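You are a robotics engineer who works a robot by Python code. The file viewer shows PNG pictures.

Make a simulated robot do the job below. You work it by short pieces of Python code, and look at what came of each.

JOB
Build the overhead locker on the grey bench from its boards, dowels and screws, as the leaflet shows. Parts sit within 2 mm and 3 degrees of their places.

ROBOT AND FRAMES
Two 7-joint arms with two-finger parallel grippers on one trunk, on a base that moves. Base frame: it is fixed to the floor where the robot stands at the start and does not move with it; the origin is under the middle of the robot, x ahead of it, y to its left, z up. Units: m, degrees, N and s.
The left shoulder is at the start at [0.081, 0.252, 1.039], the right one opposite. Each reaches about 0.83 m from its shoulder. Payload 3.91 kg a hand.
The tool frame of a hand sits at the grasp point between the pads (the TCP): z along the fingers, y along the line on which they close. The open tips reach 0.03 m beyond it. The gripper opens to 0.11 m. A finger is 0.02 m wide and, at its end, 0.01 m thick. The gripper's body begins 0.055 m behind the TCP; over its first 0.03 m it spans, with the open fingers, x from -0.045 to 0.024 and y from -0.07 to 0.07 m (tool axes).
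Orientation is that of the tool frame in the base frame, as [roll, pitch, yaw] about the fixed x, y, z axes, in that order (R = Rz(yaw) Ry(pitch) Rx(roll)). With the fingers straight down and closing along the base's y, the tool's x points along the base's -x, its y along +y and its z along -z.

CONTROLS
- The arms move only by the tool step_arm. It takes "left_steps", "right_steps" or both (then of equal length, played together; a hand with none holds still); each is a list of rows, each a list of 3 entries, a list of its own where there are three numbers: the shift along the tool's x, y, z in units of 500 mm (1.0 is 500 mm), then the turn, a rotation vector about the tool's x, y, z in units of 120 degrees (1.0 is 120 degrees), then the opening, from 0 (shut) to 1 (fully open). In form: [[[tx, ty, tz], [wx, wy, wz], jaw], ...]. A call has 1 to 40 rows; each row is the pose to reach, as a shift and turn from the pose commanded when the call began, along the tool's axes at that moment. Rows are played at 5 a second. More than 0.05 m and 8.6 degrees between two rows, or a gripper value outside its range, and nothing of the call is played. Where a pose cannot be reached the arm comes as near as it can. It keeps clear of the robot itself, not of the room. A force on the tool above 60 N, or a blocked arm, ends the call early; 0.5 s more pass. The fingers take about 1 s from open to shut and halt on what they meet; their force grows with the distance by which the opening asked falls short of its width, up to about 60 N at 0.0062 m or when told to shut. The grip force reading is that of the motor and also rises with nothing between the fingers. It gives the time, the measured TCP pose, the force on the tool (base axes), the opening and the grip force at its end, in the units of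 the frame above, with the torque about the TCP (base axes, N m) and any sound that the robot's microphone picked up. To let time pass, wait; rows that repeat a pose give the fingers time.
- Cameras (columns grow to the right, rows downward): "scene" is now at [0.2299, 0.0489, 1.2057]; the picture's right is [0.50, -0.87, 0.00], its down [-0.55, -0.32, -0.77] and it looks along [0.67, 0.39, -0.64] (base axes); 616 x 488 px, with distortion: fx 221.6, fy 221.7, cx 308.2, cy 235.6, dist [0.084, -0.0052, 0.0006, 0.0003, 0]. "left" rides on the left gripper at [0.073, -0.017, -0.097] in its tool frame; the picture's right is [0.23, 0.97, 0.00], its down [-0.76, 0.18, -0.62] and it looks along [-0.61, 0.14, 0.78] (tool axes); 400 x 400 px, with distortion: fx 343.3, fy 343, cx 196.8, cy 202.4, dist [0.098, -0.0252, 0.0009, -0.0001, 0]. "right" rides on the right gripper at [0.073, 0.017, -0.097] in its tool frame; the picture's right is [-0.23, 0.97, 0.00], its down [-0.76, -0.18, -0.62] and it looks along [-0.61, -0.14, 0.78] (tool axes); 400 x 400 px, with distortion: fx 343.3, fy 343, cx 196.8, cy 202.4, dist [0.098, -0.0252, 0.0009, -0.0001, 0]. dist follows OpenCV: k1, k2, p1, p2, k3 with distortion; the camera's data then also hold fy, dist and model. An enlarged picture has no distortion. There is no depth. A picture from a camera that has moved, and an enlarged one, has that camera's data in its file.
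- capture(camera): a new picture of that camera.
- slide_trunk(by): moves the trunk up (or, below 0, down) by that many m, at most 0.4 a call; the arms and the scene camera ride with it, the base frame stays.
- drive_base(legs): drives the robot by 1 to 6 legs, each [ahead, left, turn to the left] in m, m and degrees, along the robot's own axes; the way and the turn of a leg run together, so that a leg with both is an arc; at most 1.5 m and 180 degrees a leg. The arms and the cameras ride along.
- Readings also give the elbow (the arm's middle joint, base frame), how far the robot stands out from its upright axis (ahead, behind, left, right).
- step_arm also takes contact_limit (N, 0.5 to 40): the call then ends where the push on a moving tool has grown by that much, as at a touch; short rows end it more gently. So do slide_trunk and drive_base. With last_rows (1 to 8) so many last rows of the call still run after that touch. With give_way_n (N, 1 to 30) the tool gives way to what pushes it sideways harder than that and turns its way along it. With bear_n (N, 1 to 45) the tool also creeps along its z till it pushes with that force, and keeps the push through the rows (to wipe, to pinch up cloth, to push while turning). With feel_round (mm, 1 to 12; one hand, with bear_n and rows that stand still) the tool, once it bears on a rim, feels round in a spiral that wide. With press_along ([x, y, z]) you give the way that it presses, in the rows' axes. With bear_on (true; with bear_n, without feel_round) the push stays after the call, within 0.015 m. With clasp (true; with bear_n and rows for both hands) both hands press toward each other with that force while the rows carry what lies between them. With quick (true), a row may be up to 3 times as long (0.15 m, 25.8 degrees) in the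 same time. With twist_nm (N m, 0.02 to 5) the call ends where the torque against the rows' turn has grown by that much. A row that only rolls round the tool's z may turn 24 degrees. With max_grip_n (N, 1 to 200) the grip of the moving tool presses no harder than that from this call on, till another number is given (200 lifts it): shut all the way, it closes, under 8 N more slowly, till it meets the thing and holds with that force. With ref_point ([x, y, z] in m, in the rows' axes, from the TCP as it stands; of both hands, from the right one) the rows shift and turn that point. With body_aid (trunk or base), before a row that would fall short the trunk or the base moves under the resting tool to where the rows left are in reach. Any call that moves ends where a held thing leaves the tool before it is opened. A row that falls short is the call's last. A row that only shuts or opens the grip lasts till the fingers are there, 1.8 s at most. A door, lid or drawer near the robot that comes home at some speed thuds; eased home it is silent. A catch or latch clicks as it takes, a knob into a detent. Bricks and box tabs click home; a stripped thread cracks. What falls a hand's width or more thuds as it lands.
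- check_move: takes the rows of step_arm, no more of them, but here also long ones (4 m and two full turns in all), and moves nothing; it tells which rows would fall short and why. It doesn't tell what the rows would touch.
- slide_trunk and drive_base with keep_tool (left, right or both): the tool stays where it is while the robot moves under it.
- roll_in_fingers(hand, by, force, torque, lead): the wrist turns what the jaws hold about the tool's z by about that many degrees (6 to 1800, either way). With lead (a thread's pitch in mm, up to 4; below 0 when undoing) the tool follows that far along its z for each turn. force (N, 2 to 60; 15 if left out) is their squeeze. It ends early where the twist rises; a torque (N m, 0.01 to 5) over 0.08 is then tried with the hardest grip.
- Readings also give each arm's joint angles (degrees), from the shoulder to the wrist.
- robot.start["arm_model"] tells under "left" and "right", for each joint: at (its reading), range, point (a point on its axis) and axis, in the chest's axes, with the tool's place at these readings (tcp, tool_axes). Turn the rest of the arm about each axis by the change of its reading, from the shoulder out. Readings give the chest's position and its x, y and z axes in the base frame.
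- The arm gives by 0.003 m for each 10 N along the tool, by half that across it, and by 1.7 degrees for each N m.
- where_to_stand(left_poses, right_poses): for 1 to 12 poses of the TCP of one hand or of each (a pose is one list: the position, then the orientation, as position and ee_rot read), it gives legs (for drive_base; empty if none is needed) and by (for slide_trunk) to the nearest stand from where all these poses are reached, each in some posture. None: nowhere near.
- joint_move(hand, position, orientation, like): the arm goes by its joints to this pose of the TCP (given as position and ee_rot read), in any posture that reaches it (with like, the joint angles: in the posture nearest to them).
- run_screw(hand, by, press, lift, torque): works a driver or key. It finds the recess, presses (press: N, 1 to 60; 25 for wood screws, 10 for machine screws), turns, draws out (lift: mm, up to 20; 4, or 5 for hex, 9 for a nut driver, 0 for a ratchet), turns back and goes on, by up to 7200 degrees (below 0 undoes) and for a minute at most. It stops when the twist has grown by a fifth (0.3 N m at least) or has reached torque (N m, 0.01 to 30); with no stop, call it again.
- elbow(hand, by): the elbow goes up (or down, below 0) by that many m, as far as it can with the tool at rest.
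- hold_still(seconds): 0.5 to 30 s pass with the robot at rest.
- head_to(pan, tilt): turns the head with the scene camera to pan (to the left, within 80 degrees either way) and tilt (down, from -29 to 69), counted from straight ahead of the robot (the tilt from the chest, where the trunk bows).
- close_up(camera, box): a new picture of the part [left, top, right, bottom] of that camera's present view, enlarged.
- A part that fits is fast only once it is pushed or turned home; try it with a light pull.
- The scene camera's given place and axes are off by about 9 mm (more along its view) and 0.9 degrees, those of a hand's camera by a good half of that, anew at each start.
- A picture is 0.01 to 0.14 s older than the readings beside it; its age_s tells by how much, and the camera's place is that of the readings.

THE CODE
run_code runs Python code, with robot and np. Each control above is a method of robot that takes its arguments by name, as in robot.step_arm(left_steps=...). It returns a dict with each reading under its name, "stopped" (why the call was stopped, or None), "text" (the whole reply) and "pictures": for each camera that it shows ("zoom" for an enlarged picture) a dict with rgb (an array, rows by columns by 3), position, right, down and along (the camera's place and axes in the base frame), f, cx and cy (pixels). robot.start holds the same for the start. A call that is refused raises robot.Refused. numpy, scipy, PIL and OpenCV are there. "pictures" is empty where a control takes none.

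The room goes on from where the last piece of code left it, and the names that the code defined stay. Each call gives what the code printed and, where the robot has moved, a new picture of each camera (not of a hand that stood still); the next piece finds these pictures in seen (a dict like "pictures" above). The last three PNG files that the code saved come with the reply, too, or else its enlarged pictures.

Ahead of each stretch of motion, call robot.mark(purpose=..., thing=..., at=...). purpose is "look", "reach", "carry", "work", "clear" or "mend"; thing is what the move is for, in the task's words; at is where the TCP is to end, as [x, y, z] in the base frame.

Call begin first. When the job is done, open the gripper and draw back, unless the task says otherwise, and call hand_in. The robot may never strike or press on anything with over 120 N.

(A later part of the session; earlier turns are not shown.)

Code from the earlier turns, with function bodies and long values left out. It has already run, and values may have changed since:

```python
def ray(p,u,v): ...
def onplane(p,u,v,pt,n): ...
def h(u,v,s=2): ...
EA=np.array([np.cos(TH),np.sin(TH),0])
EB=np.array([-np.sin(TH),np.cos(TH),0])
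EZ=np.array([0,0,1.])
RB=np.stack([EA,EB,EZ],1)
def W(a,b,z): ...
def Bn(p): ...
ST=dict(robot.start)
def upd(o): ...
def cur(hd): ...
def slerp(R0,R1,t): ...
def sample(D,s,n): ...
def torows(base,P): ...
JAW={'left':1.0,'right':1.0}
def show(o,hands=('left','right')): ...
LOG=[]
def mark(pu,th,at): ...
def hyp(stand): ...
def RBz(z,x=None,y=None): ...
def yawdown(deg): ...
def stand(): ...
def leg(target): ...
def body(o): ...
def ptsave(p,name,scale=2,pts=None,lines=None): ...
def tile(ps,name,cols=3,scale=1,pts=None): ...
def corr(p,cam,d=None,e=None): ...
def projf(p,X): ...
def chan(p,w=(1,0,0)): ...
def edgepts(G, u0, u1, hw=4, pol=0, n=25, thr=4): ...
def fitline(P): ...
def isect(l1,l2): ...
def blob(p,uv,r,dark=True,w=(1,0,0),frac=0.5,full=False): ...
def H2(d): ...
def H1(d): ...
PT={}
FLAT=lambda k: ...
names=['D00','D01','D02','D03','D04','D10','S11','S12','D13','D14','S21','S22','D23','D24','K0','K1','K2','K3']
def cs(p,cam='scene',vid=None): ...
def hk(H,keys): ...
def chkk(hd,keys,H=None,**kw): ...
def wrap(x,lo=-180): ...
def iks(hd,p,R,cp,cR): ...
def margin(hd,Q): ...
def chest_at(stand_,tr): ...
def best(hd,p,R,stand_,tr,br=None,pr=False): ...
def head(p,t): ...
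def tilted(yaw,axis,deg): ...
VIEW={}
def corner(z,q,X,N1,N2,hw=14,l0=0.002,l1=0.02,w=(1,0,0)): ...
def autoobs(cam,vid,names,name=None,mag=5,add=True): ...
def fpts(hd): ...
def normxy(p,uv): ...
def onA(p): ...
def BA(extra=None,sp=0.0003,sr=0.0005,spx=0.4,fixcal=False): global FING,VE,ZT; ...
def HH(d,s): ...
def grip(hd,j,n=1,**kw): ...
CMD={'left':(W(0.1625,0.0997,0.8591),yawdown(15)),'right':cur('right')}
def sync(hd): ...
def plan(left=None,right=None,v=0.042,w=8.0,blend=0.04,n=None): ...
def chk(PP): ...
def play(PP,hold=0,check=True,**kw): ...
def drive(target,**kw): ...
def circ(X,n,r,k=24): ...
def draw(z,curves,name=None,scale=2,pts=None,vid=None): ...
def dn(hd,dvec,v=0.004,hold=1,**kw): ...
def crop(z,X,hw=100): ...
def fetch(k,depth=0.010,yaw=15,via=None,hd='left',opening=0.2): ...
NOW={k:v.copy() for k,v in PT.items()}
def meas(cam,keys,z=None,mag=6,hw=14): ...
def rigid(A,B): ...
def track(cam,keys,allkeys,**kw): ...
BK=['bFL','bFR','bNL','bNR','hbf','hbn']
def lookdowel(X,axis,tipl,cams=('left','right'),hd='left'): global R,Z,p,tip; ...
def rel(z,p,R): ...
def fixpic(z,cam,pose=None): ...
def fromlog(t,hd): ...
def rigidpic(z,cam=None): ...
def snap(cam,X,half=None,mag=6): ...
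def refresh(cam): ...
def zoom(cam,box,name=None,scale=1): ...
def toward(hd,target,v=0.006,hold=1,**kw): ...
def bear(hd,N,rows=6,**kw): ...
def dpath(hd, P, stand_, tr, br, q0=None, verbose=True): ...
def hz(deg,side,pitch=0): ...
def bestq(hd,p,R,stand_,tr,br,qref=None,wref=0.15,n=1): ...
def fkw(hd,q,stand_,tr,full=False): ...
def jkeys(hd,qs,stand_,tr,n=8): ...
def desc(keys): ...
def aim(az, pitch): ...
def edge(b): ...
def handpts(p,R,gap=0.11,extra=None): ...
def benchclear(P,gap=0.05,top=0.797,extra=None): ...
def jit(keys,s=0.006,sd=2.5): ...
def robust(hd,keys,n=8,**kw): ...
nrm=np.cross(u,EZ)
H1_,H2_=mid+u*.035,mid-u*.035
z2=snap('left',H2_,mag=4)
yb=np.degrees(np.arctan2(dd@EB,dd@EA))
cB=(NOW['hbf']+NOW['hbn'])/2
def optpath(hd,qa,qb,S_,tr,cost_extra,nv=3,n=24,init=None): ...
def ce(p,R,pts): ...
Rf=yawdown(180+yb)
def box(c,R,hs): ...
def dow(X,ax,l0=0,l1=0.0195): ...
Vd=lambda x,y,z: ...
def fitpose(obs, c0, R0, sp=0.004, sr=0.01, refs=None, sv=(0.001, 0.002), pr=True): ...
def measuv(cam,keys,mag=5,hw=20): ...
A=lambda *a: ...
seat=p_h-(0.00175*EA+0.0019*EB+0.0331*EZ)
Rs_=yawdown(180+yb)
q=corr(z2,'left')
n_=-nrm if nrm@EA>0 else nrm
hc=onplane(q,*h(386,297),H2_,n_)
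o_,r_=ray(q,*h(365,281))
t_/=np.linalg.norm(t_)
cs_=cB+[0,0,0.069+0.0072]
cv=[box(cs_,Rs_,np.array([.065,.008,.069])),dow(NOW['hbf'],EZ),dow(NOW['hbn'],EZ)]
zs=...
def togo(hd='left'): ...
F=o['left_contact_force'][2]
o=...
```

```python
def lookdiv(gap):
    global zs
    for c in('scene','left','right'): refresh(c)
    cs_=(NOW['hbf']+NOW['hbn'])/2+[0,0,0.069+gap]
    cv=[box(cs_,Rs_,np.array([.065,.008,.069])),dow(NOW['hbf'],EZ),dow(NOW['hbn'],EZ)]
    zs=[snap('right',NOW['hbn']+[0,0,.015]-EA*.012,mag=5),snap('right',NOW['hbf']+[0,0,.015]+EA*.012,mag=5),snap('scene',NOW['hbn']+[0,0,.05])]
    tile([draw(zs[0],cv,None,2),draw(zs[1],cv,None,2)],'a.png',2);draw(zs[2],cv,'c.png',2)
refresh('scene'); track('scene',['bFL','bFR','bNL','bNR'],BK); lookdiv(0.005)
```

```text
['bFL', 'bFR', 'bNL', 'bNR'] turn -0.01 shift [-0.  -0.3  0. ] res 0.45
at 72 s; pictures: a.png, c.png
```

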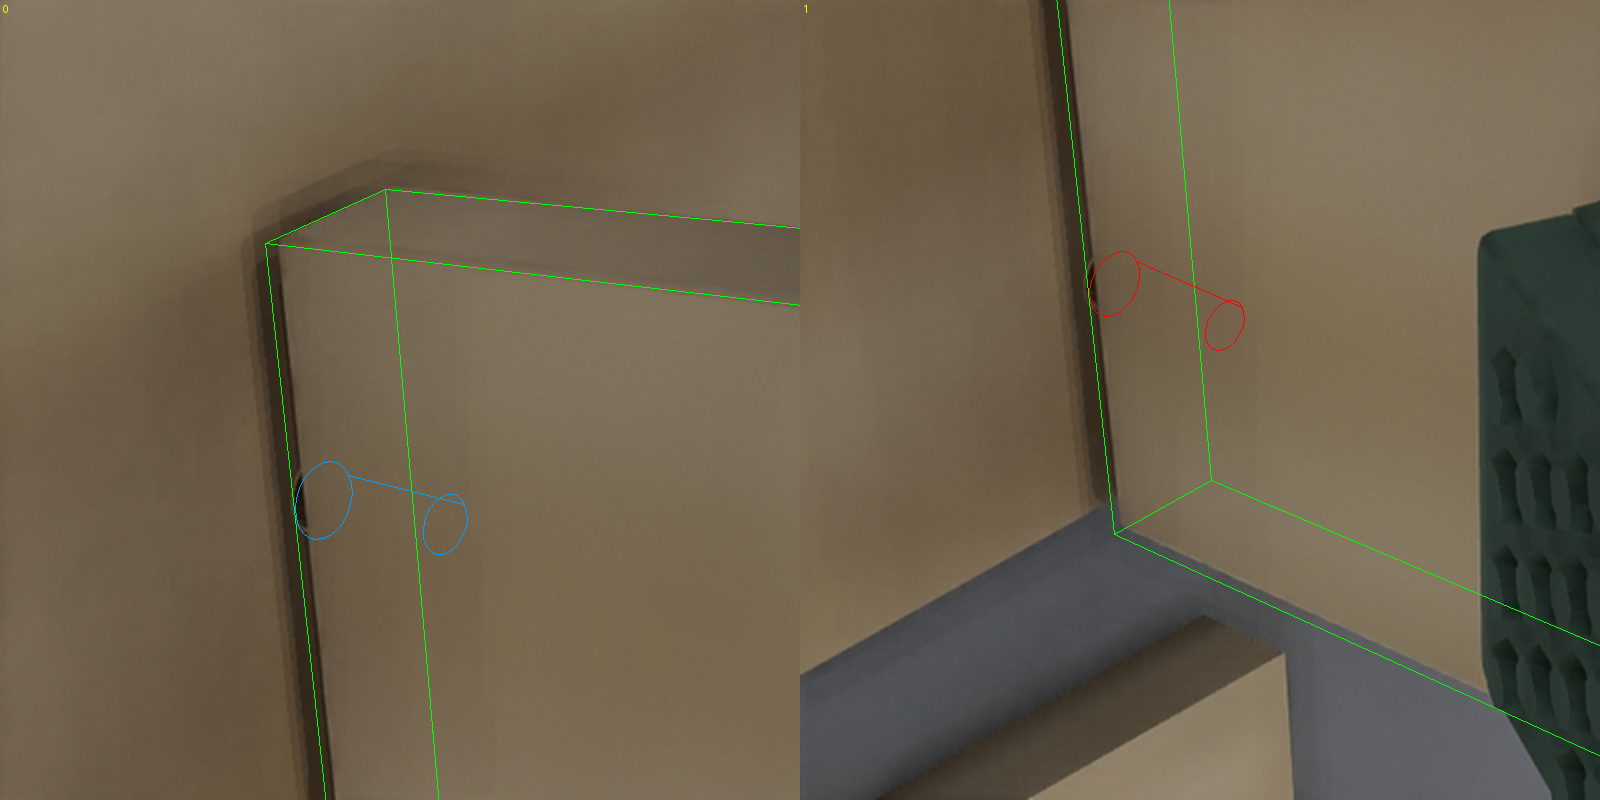

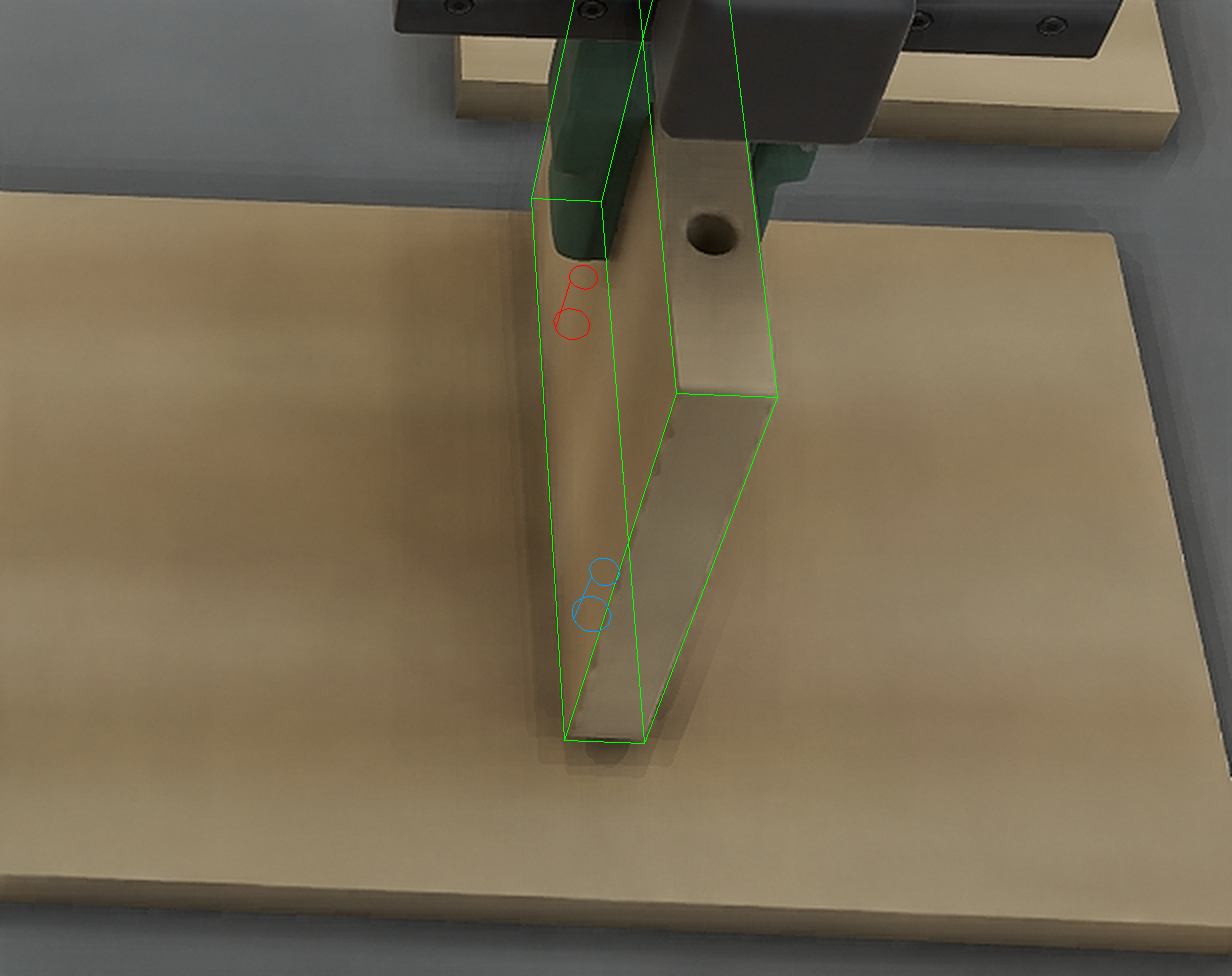

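```python
cB=(NOW['hbf']+NOW['hbn'])/2
mark('work','divider',cB+[0,0,0.138+0.03])
# ease off the push while opening, then turn a quarter above the edge
p,R=cur('left'); OFFL=np.array(0.0017*EA+0.0010*EB+0.001*EZ)  # true minus read, this posture
top=cB+[0,0,0.138+0.0065]; Rq=yawdown(270+yb)
o=play(plan(left=[(p,Rf,0.4)],n=2),check=False)
hov=top+[0,0,0.03+0.006]-OFFL
o=play(plan(left=[(np.array([p[0],p[1],hov[2]+0.016]),Rf,0.6,0.012),(hov+[0,0,0.014],yawdown(255),0.86,0.01),(hov,Rq,0.86)]),hold=1)
```

```text
t 73.9 stopped: None
left B [ 0.1912 -0.4681  0.9135] rpyB [180.    0.3   1.5] F [ 0.  -0.5 -0.2] T [0.03 0.02 0.02] gap 0.0449 gf 0.0 q [103.3, 0.0, -79.3, 81.7, 75.4, -98.3, -99.3] elb [ 0.108 -0.176  1.064]
left joints allow a turn about the tool's z of: [70.0, -280.0]
 err mm [-0.4 -0.8 -6.1] deg [-0.01  0.3   0.01]
t 77.5 stopped: None
left B [ 0.1909 -0.4693  0.9695] rpyB [180.    0.4  91.6] F [-0.9 -1.2  2.6] T [ 0.01 -0.16 -0.06] gap 0.0948 gf 0.0 q [111.1, 0.1, -79.3, 82.3, 83.0, -99.3, -7.5] elb [ 0.112 -0.171  1.111]
left joints allow a turn about the tool's z of: [160.0, -180.0]
 err mm [ 1.5 -0.8 -5.2] deg [-0.4  -0.01  0.11]
at 78 s; pictures: scene, left
```

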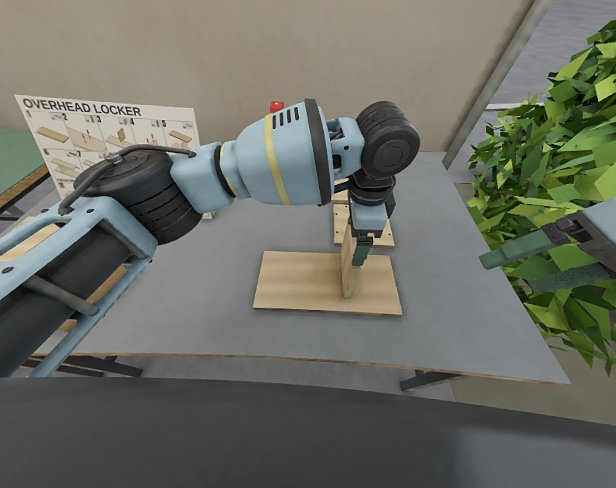

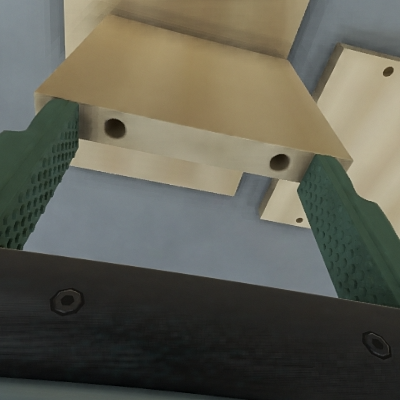

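```python
CMD['left']=(CMD['left'][0]-[0,0,0.006],CMD['left'][1])
z0=cur('left')[0][2]
def rock(hd,N,angs,axis=0,ref=(0,0,0.03),**kw):
    rows=[]
    for a in angs:
        w=[0,0,0]; w[axis]=a/120; rows.append([[0,0,0],w,JAW[hd]])
    o=upd(robot.step_arm(**{hd+'_steps':rows},bear_n=N,ref_point=list(ref),**kw)); show(o,(hd,)); return o
o=rock('left',44,[0,0,0,0,3,6,6,6,3,0,-3,-6,-6,-6,-3,0,0]); print('sank',z0-cur('left')[0][2])
refresh('scene'); track('scene',['bFL','bFR','bNL','bNR'],BK); lookdiv(0.0)
```

```text
t 81.1 stopped: None
left B [ 0.1906 -0.4684  0.9687] rpyB [179.9   0.3  91.8] F [ 1.1  0.9 43.9] T [0.22 0.15 0.  ] gap 0.0938 gf 0.0 q [110.4, -0.3, -78.9, 81.7, 82.1, -99.8, -7.7] elb [ 0.116 -0.174  1.108]
left joints allow a turn about the tool's z of: [160.0, -180.0]
sank 0.0008000000000000229
['bFL', 'bFR', 'bNL', 'bNR'] turn -0.0 shift [-0.1 -0.   0. ] res 0.45
at 81 s; pictures: scene, a.png, c.png
```

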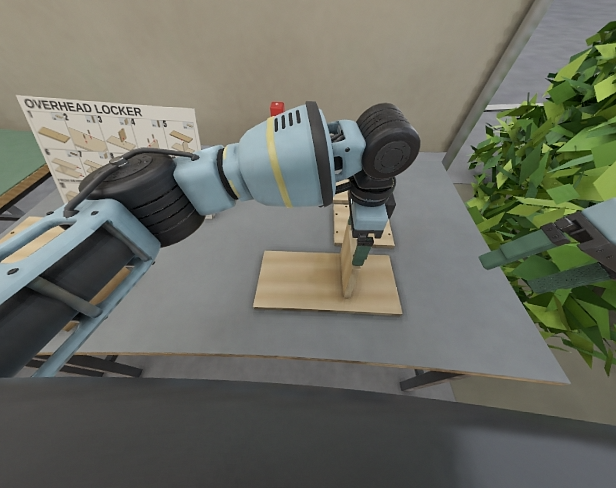

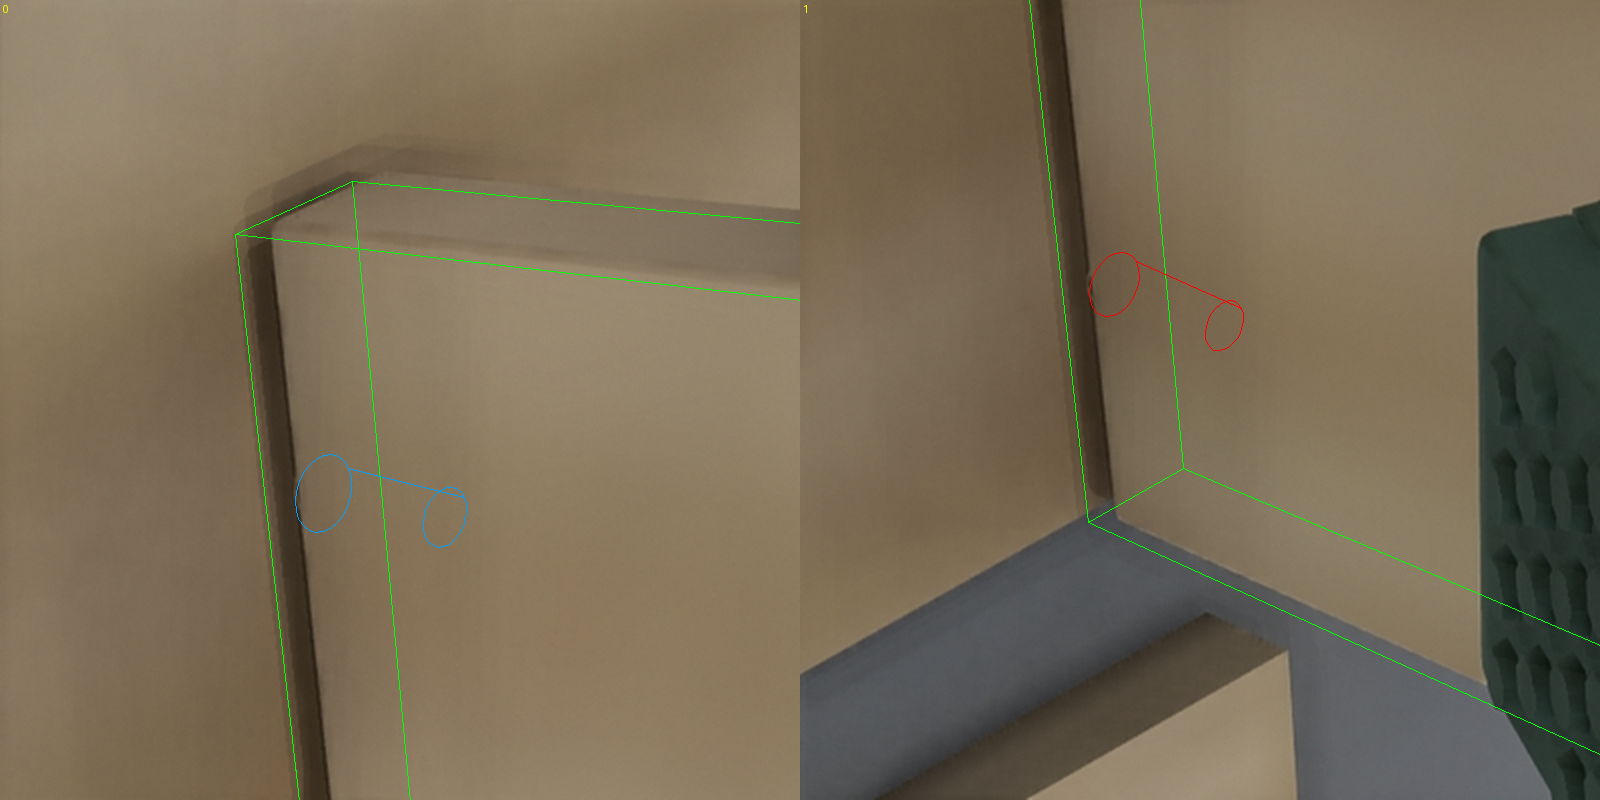

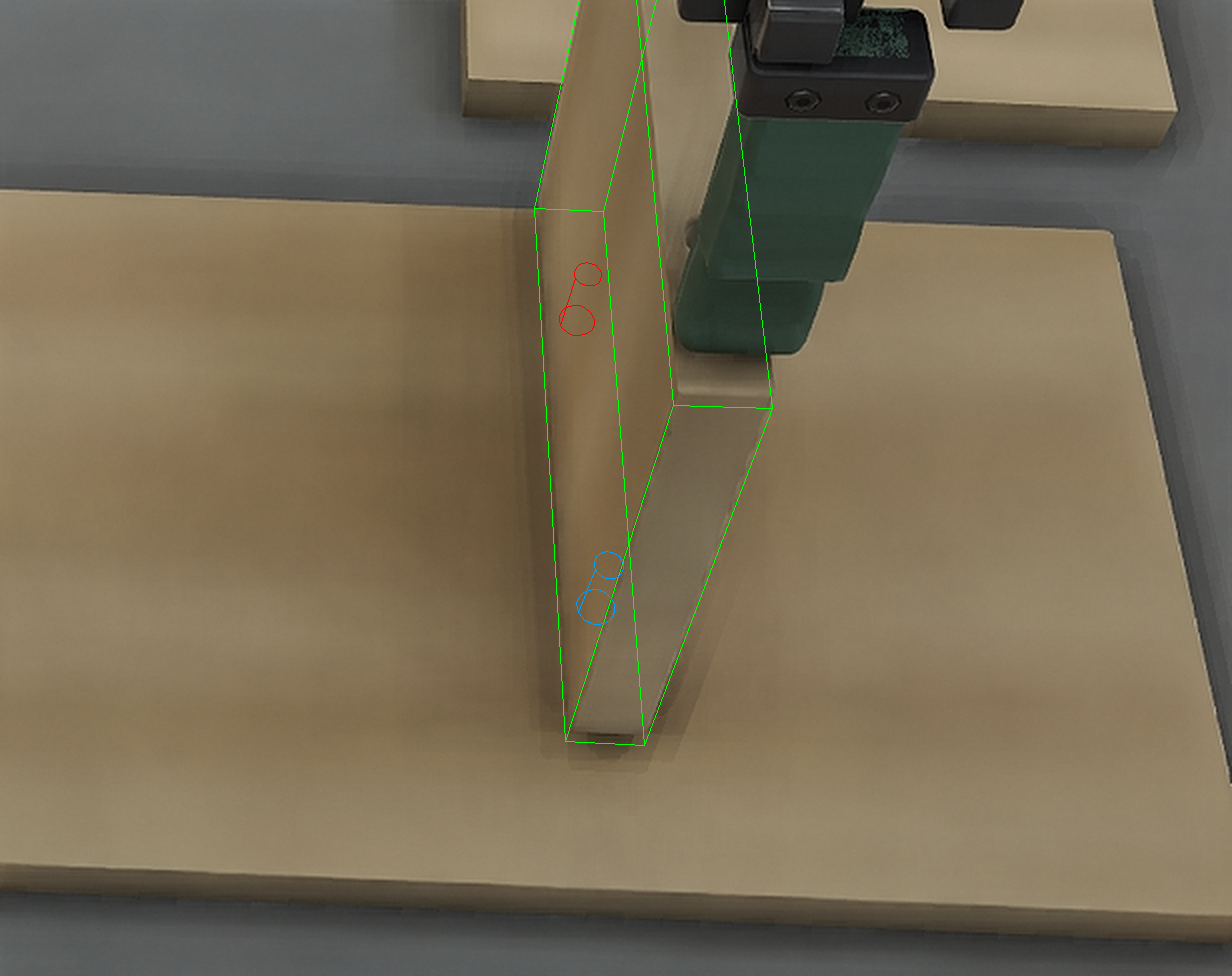

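```python
def push(hd,mm,rows=2,hold=1,**kw):
    R_=[[[0,0,mm/500*(i+1)/rows],[0,0,0],JAW[hd]] for i in range(rows)]; R_+=[R_[-1]]*hold
    o=upd(robot.step_arm(**{hd+'_steps':R_},**kw)); p,R=CMD[hd]; CMD[hd]=(p+R[:,2]*mm/1000,R); return o
for i in range(5):
    F=ST['left_contact_force'][2]; step=min(4,(57-F)/2.4)
    if step<0.7: break
    o=push('left',step); print(round(step,1),o['stopped'],o['left_contact_force'],'sank',round((z0-cur('left')[0][2])*1e3,1))
    if o['stopped']: break
```

```text
4 None [0.9, 1.9, 53.3] sank 0.8
1.5 None [1.0, 2.9, 53.2] sank 0.8
1.6 None [0.9, 3.5, 56.8] sank 0.9
at 83 s; pictures: scene
```

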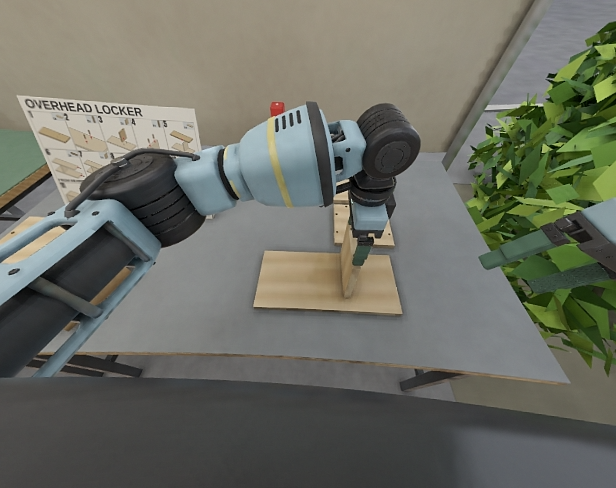

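```python
def wrench(o,hd,pt):
    F=np.array(o.get(hd+'_mean force',o[hd+'_contact_force'])); T=np.array(o[hd+'_torque']); r=np.array(o[hd+'_position'])-pt
    return (F@RB).round(1),((T+np.cross(r,F))@RB).round(2)
pt=cB-OFFL+[0,0,0.012]
print(wrench(o,'left',pt)); print(o['text'][:420])
for L in LOG[-6:]: print(L['time'],wrench(L,'left',pt))
refresh('left'); refresh('right'); refresh('scene')
zA=snap('left',cB+EB*0.008-EA*0.04,mag=3); zB=snap('left',cB+EB*0.008+EA*0.05,mag=3); 
tile([zA,zB],'a.png',2,2)
zC=snap('scene',cB-EA*0.065); ptsave(crop(zC,cB-EA*0.065,60),'b.png',7)
```

```text
(array([ 2.8,  2.3, 56.8]), array([ 0.01,  0.68, -0.06]))
time: 83.3
left_position: [0.7446, -0.0294, 0.9686]
left_ee_rot: [179.9, 0.3, 128.5]
left_contact_force: [0.9, 3.5, 56.8]
left_torque: [0.14, 0.46, -0.06]
left_finger_gap: 0.0938
left_grip_force: 0.1
left_joint angles: [110.3, -0.4, -78.9, 81.4, 82.0, -99.8, -7.8]
left_elbow: [0.5079, 0.1581, 1.1079]
right_position: [0.8078, -0.2691, 1.0223]
right_ee_rot: [150.3, 0.3, -143.4]
right_contact_force: [-0.1, -0.4, 0.6]
ri
62.8 (array([ 0.3, -0.5, -2.1]), array([ 0.04,  0.06, -0.01]))
64.5 (array([0.4, 2.1, 2.8]), array([-0.06, -0.03, -0.03]))
71.4 (array([ 0.9,  7.1, 45.7]), array([-0.45, -0.  , -0.01]))
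72.3 (array([ 0.8,  6.5, 44.3]), array([-0.31,  0.03, -0.01]))
73.9 (array([ 0. , -0.5, -0.2]), array([0.08, 0.02, 0.02]))
77.5 (array([-0.9, -1.2,  2.6]), array([ 0.2 , -0.31, -0.06]))
at 83 s; pictures: a.png, b.png
```

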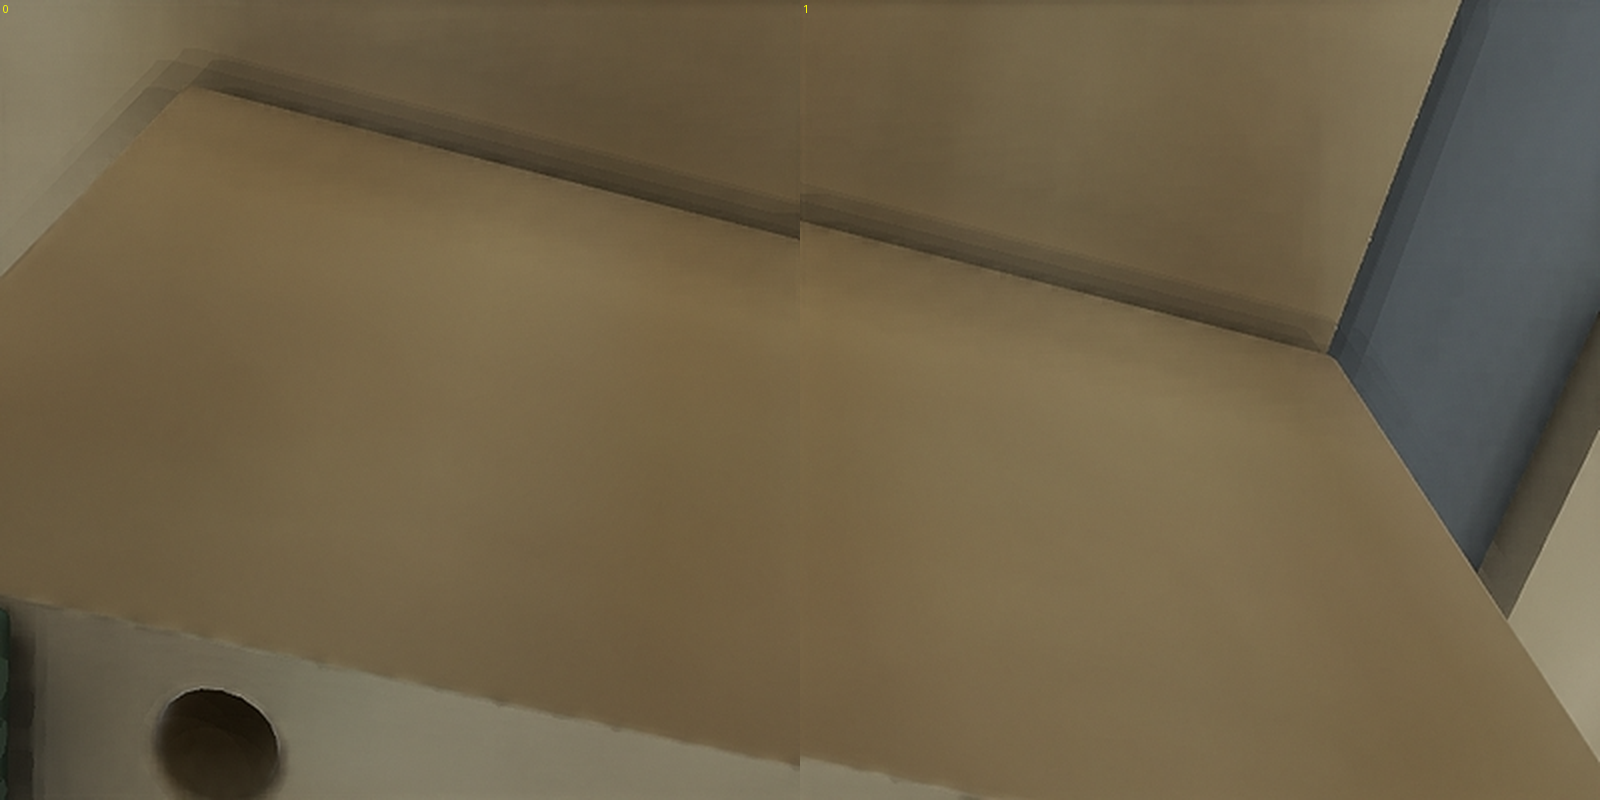

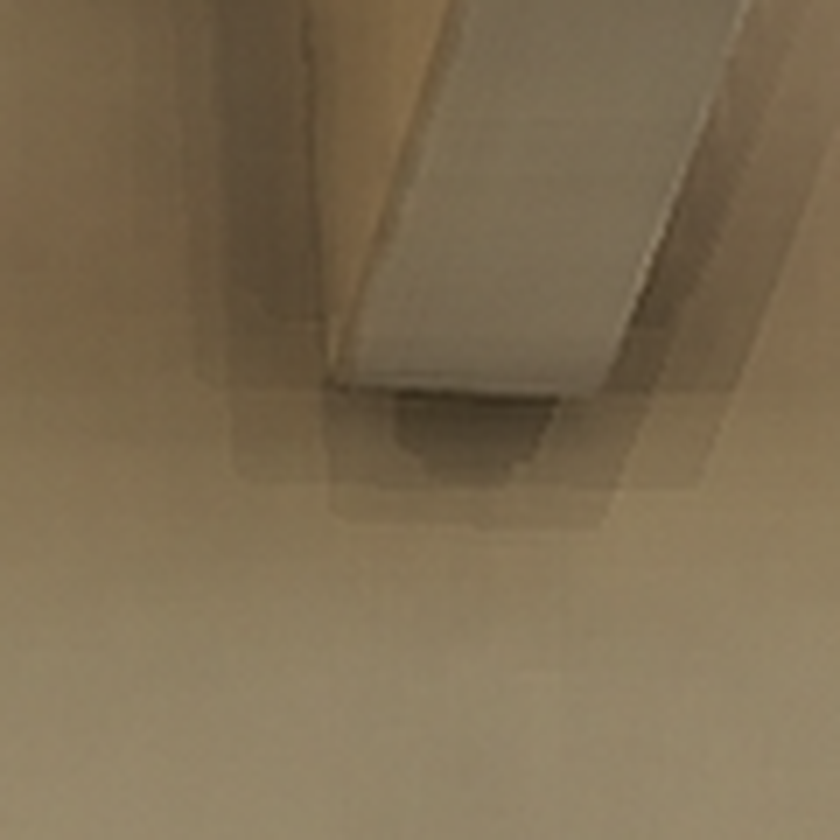

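```python
p,R=cur('left'); CMD['left']=(p-[0,0,0.027],CMD['left'][1]); sync('right')
ub=np.array([*(NOW['hbf']-NOW['hbn'])[:2],0]); ub/=np.linalg.norm(ub); vb=np.cross(EZ,ub)
ztop=0.9686
pl=cB-ub*0.088-OFFL+vb*0.002; pl[2]=ztop+0.012
pr_=cB+ub*0.088; pr_[2]=ztop+0.012
Rr=yawdown(-90+yb)
keysL=[(np.array([p[0],p[1],ztop+0.018]),Rq,0.86,0.01),(pl+[0,0,0.006],Rq,0.64,0.01),(pl,Rq,0.64)]
keysR=[(pr_+[0,0,0.05]-EB*0.10+EA*0.03,slerp(CMD['right'][1],Rr,0.75),0.7),(pr_+[0,0,0.025],Rr,0.64,0.02),(pr_,Rr,0.64)]
PL=plan(left=keysL)['left']; PR=plan(right=keysR)['right']; print(len(PL),len(PR))
n=max(len(PL),len(PR)); PP={'left':PL+[PL[-1]]*(n-len(PL)),'right':PR}
print(chk(PP))
```

```text
6 15
every row is in reach
at 83 s; pictures: scene
```

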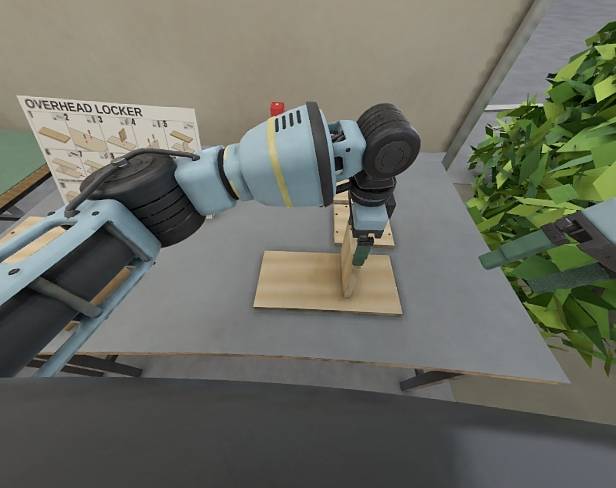

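```python
PL=plan(left=keysL,v=0.025)['left']; PP={'left':PL+[PL[-1]]*(n-len(PL)),'right':PR}
mark('work','divider',pl-[0,0,0.018])
o=play(PP,hold=1)
for c in('left','right'): refresh(c)
cs_=cB+[0,0,0.069+0.0055]; cv=[box(cs_,Rs_,np.array([.065,.008,.069]))]
def tips(hd,dz=0.012):
    p,R=cur(hd); g=ST[hd+'_finger_gap']/2
    return [np.array([p+R@np.array([x,s*y,0.03+dz]) for x,y in[(-.01,g),(.01,g),(.01,g+.01),(-.01,g+.01),(-.01,g)]]) for s in(-1,1)]
tile([draw(VIEW[c],cv+tips(c),None,2) for c in('left','right')],'a.png',2)
```

```text
t 86.9 stopped: None
left B [ 0.1002 -0.4692  0.9808] rpyB [-179.9    0.    91.6] F [ 0.1 -0.4 -0.2] T [-0.03  0.02 -0.03] gap 0.0711 gf 0.0 q [112.7, 1.5, -80.7, 100.2, 87.8, -99.6, 9.6] elb [ 0.113 -0.163  1.119]
right B [ 0.2798 -0.4658  0.9794] rpyB [180.   -0.3  91.8] F [ 0.5 -0.7 -0.4] T [ 0.03  0.03 -0.05] gap 0.0702 gf 0.1 q [113.2, 17.3, -79.3, 79.4, -95.0, 98.7, -30.1] elb [ 0.111 -0.719  1.123]
left joints allow a turn about the tool's z of: [180.0, -160.0]|right joints allow a turn about the tool's z of: [200.0, -140.0]
 err mm [-1.2 -0.4  0.2] deg [-0.    0.1   0.11]
 err mm [ 0.7 -0.6 -1.2] deg [0.3  0.01 0.31]
at 87 s; pictures: scene, right, left, a.png
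```

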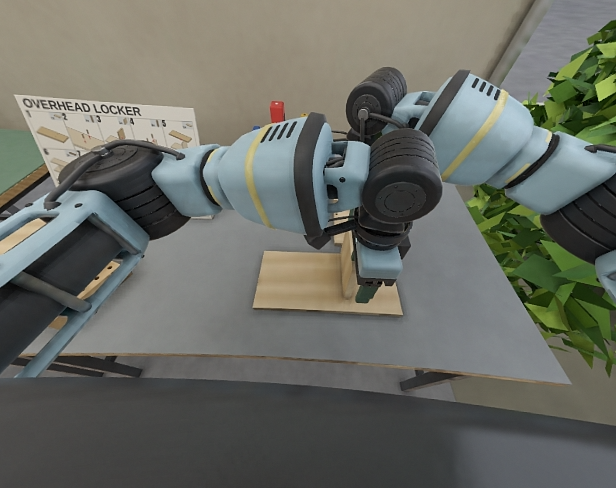

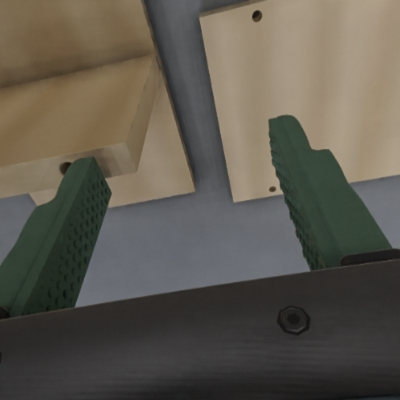

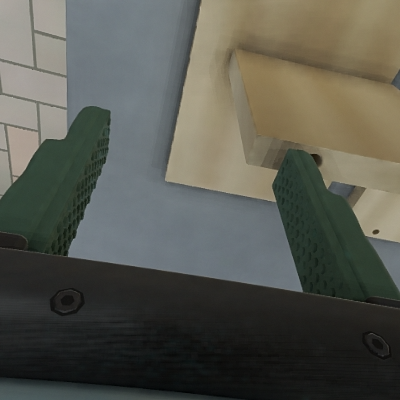

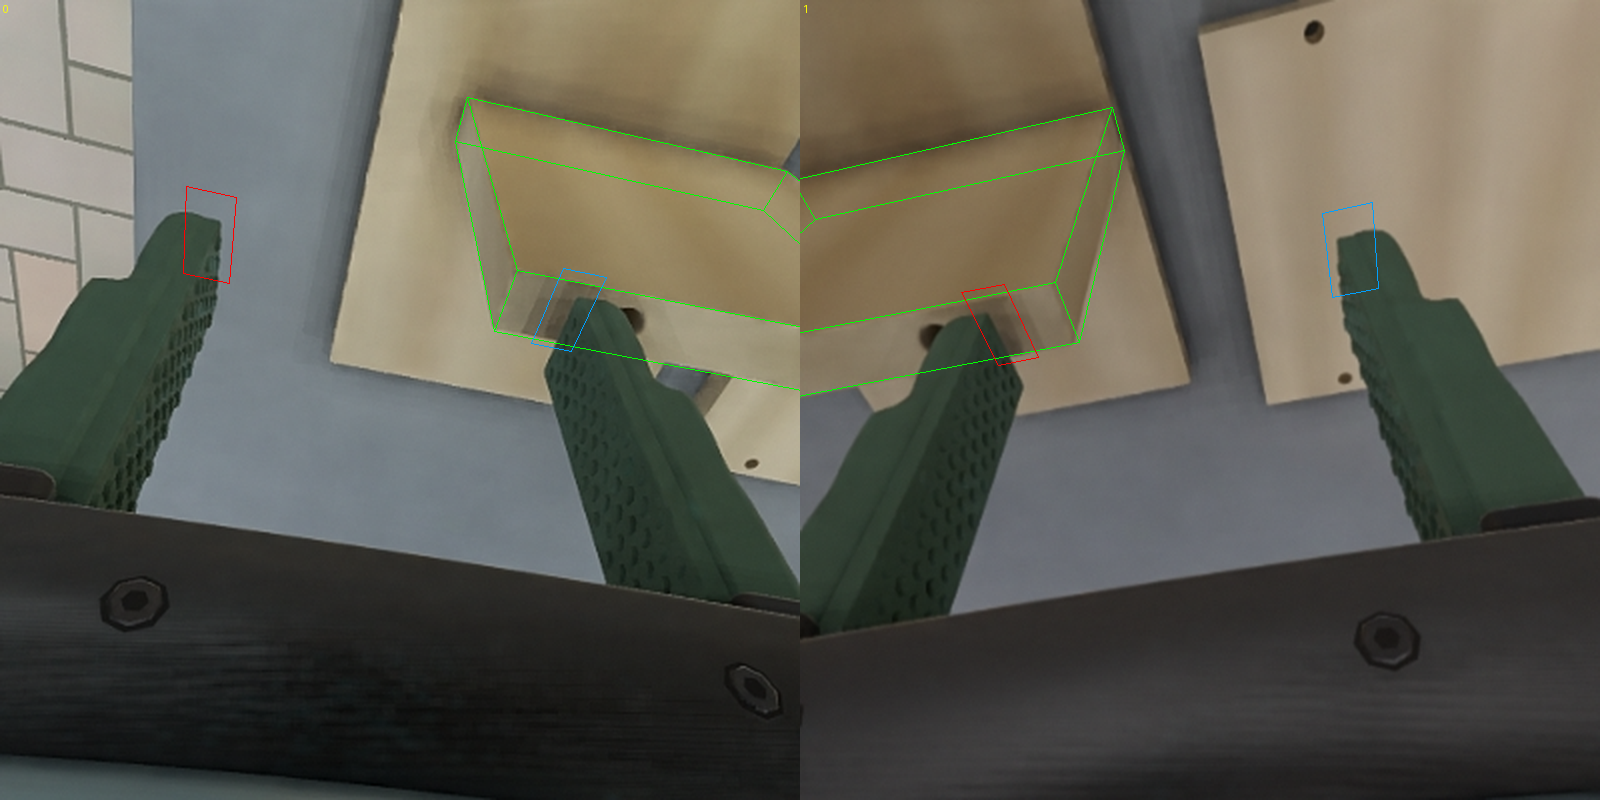

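```python
def both(dl,dr,v=0.004,hold=1,quiet=False,**kw):
    PP=plan(left=[(CMD['left'][0]+np.array(dl),None)],right=[(CMD['right'][0]+np.array(dr),None)],v=v)
    N=len(PP['left']); args={hd+'_steps':torows(CMD[hd],P+[P[-1]]*hold) for hd,P in PP.items()}
    o=upd(robot.step_arm(**args,**kw)); LOG.append({k:v for k,v in o.items() if k!='pictures'})
    for hd,P in PP.items(): CMD[hd]=P[-1][:2]
    return o
def ftip(hd,s):
    p,R=cur(hd); return p+R@np.array([0,s*(ST[hd+'_finger_gap']/2+.003),0.03])
def rep(o): print(o['stopped'],'FL',(np.array(o['left_contact_force'])@RB).round(1),'FR',(np.array(o['right_contact_force'])@RB).round(1),'tips',Bn(ftip('left',1)),Bn(ftip('right',-1)))
o=both([0,0,-0.022],[0,0,-0.021],v=0.006); rep(o)
for i in range(6):
    FL,FR=o['left_contact_force'][2],o['right_contact_force'][2]
    if o['stopped'] or min(FL,FR)>45: break
    o=both([0,0,-min(0.006,(48-FL)/2200)],[0,0,-min(0.006,(48-FR)/2200)],v=0.003); rep(o)
```

```text
None FL [-2.   3.1 22.4] FR [ 2.9 -2.6 20.3] tips [ 0.14   -0.4695  0.9369] [ 0.2425 -0.466   0.9376]
None FL [-3.   3.3 34.1] FR [ 5.9 -3.9 28.8] tips [ 0.1395 -0.4689  0.9374] [ 0.2423 -0.4659  0.9374]
None FL [-3.   4.1 38.5] FR [ 5.5 -3.  33.4] tips [ 0.1384 -0.4684  0.9365] [ 0.2414 -0.4667  0.9357]
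None FL [-3.1  6.7 44.5] FR [ 9.9 -5.9 43.2] tips [ 0.1404 -0.4684  0.9332] [ 0.2427 -0.4663  0.9341]
None FL [-2.6  6.2 48.2] FR [11.5 -6.5 46.4] tips [ 0.1404 -0.4684  0.9331] [ 0.2429 -0.4662  0.9339]
at 93 s; pictures: scene, right, left
```

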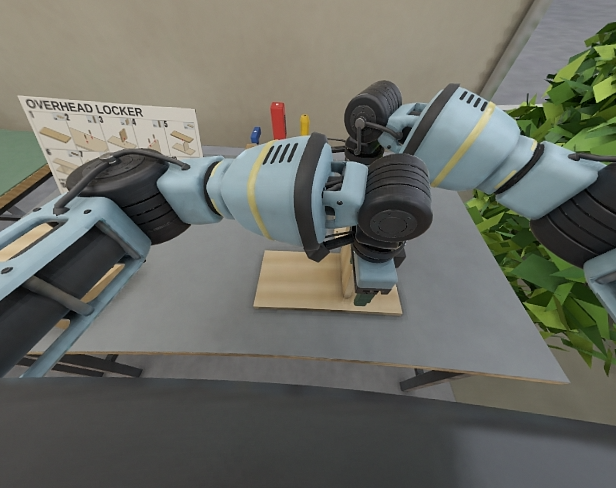

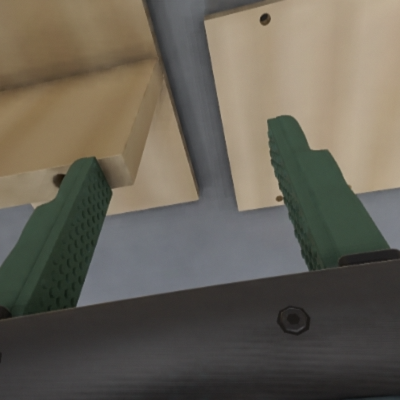

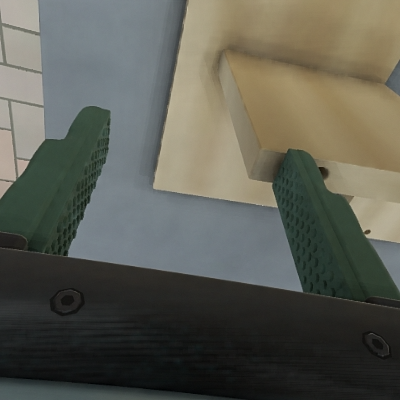

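```python
mark('clear','divider',cur('left')[0]+[0,0,0.04])
pL=np.array([*CMD['left'][0][:2],0.995]); pR=np.array([*CMD['right'][0][:2],0.995])
Rpk=yawdown(-60)
o=play(plan(left=[(pL,None)],right=[(pR,None)],v=0.03),hold=1)
for c in('left','right','scene'): refresh(c)
track('scene',['bFL','bNL','bNR'],BK); cB=(NOW['hbf']+NOW['hbn'])/2
cv=[box(cB+[0,0,0.069],Rs_,np.array([.065,.008,.069]))]
zA=snap('right',cB+ub*0.065+vb*0.004,mag=5); zB=snap('left',cB-ub*0.065+vb*0.004,mag=5)
tile([zA,zB,draw(zA,cv,None,1),draw(zB,cv,None,1)],'a.png',2,1.5)
```

```text
t 94.3 stopped: None
left B [ 0.1011 -0.4687  0.9943] rpyB [-179.9    0.    91.6] F [-0.4 -0.1 -0.1] T [ 0.    0.   -0.03] gap 0.0711 gf 0.0 q [115.4, 1.5, -80.5, 100.1, 90.4, -99.5, 9.8] elb [ 0.115 -0.164  1.133]
right B [ 0.2809 -0.4652  0.9917] rpyB [-179.8   -0.3   91.2] F [-0.1 -0.1 -0.1] T [0.01 0.   0.  ] gap 0.0701 gf 0.0 q [114.5, 17.1, -78.4, 78.9, -93.9, 100.2, -29.9] elb [ 0.109 -0.718  1.131]
left joints allow a turn about the tool's z of: [180.0, -160.0]|right joints allow a turn about the tool's z of: [200.0, -140.0]
 err mm [-0.3  0.1 -0.7] deg [-0.    0.1   0.11]
 err mm [ 1.9  0.1 -3.3] deg [ 0.3   0.21 -0.29]
['bFL', 'bNL', 'bNR'] turn 0.01 shift [0.1 0.  0. ] res 0.45
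at 94 s; pictures: scene, right, left, a.png
```

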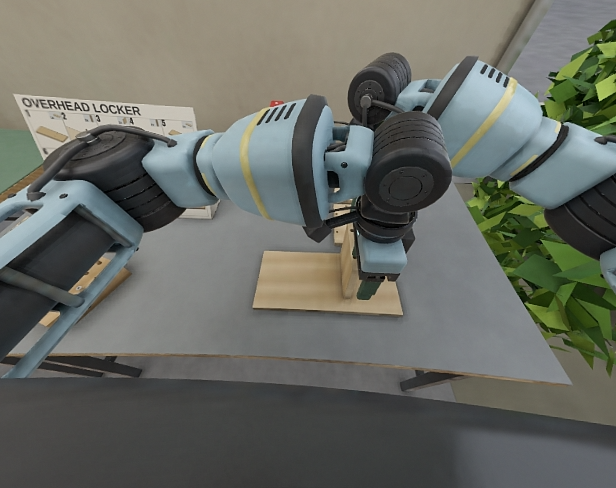

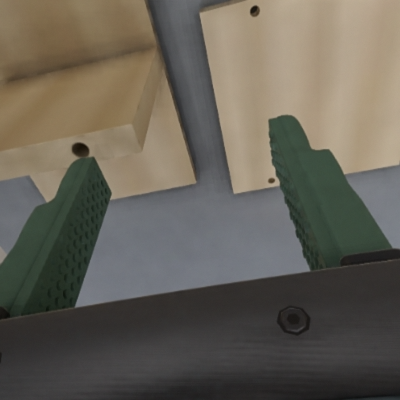

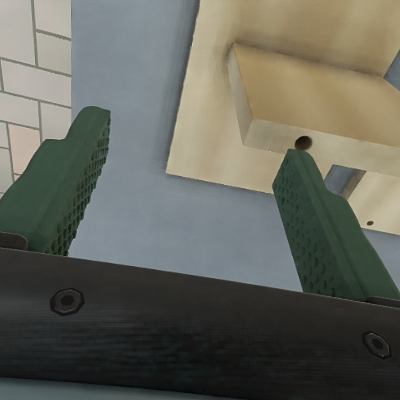

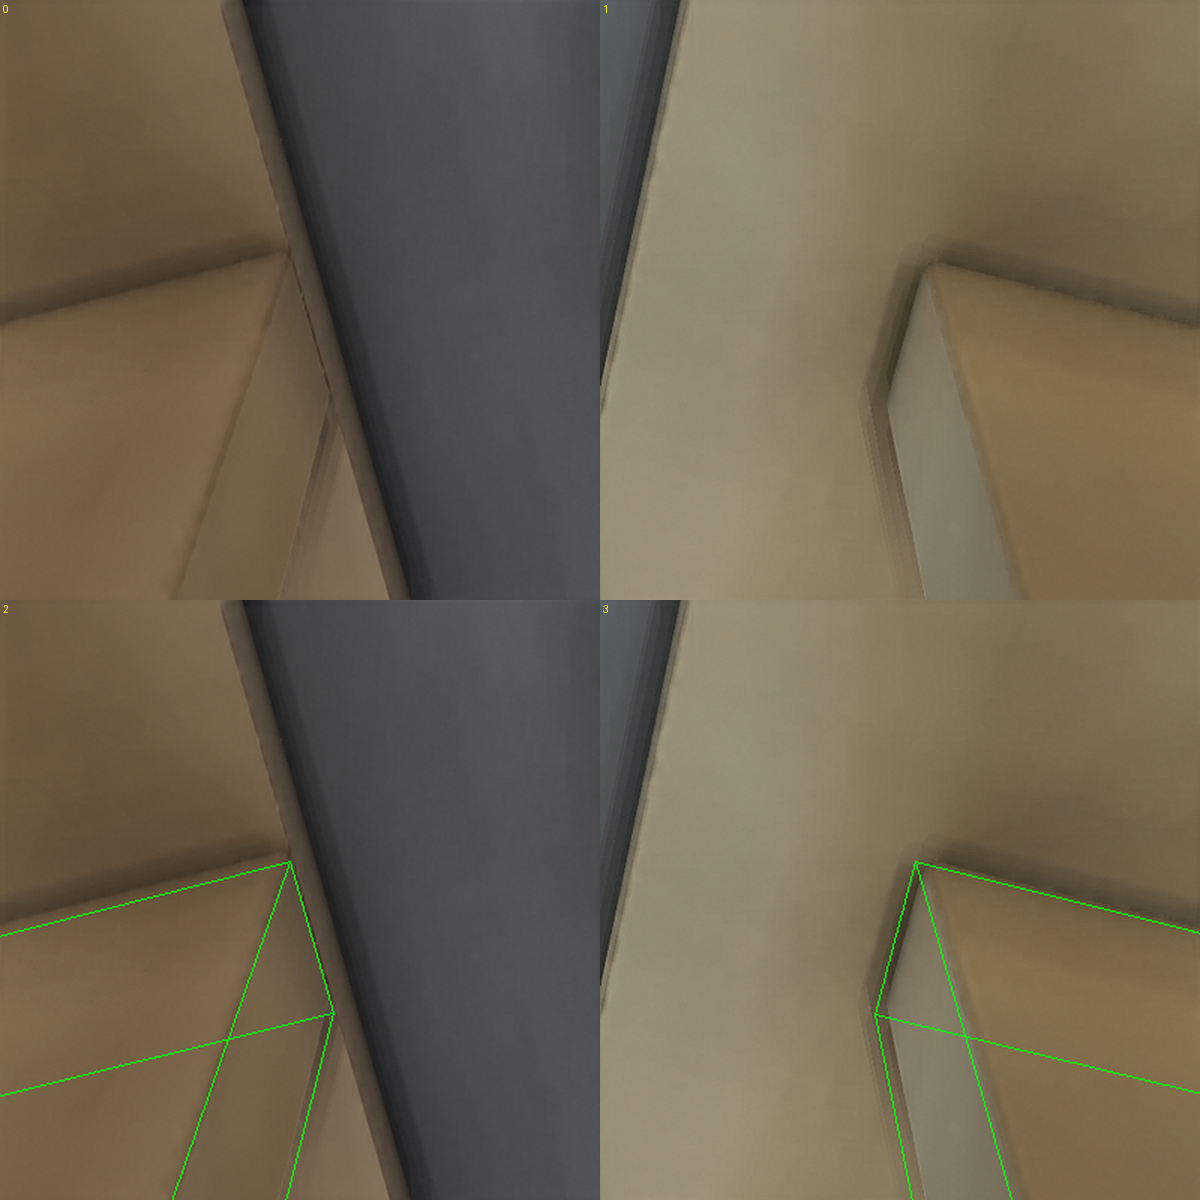

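```python
X=PT['D14']; g=X+[0,0,0.030-0.008]; Rp=yawdown(5)
mark('reach','dowel',g)
o=play(plan(left=[(W(0.11,-0.30,1.0),yawdown(-65),0.5),(g+[0,0,0.06],Rp,0.2,0.04),(g+[0,0,0.016],Rp,0.2)],right=[(W(0.27,-0.68,1.0),None,0.8)]),hold=1)
refresh('left'); Zd=snap('left',X,mag=3)
def blockcv(): return [circ(PT[k],EZ,0.003) for k in names if k[0] in 'DS']
draw(Zd,blockcv(),'a.png',2);
```

```text
t 99.0 stopped: None
left B [0.1699 0.1268 0.8745] rpyB [-179.9   -0.4 -175.3] F [-0.5  0.4 -0.2] T [ 0.01 -0.02  0.02] gap 0.0221 gf 0.0 q [95.8, 78.6, -78.3, 93.6, 85.6, -82.1, 19.4] elb [-0.132  0.177  1.11 ]
right B [ 0.2719 -0.6802  0.9969] rpyB [-179.7   -0.5   91.4] F [ 0.2  0.6 -0.3] T [ 0.    0.02 -0.01] gap 0.0881 gf 0.1 q [112.0, 46.2, -75.2, 90.5, -92.6, 101.4, -47.6] elb [ 0.033 -0.868  1.126]
left joints allow a turn about the tool's z of: [190.0, -150.0]|right joints allow a turn about the tool's z of: [220.0, -120.0]
 err mm [-1.5 -1.  -1. ] deg [-0.13  0.39 -0.3 ]
 err mm [ 1.9 -0.2 -3.1] deg [ 0.49  0.31 -0.09]
at 99 s; pictures: scene, right, left, a.png
```

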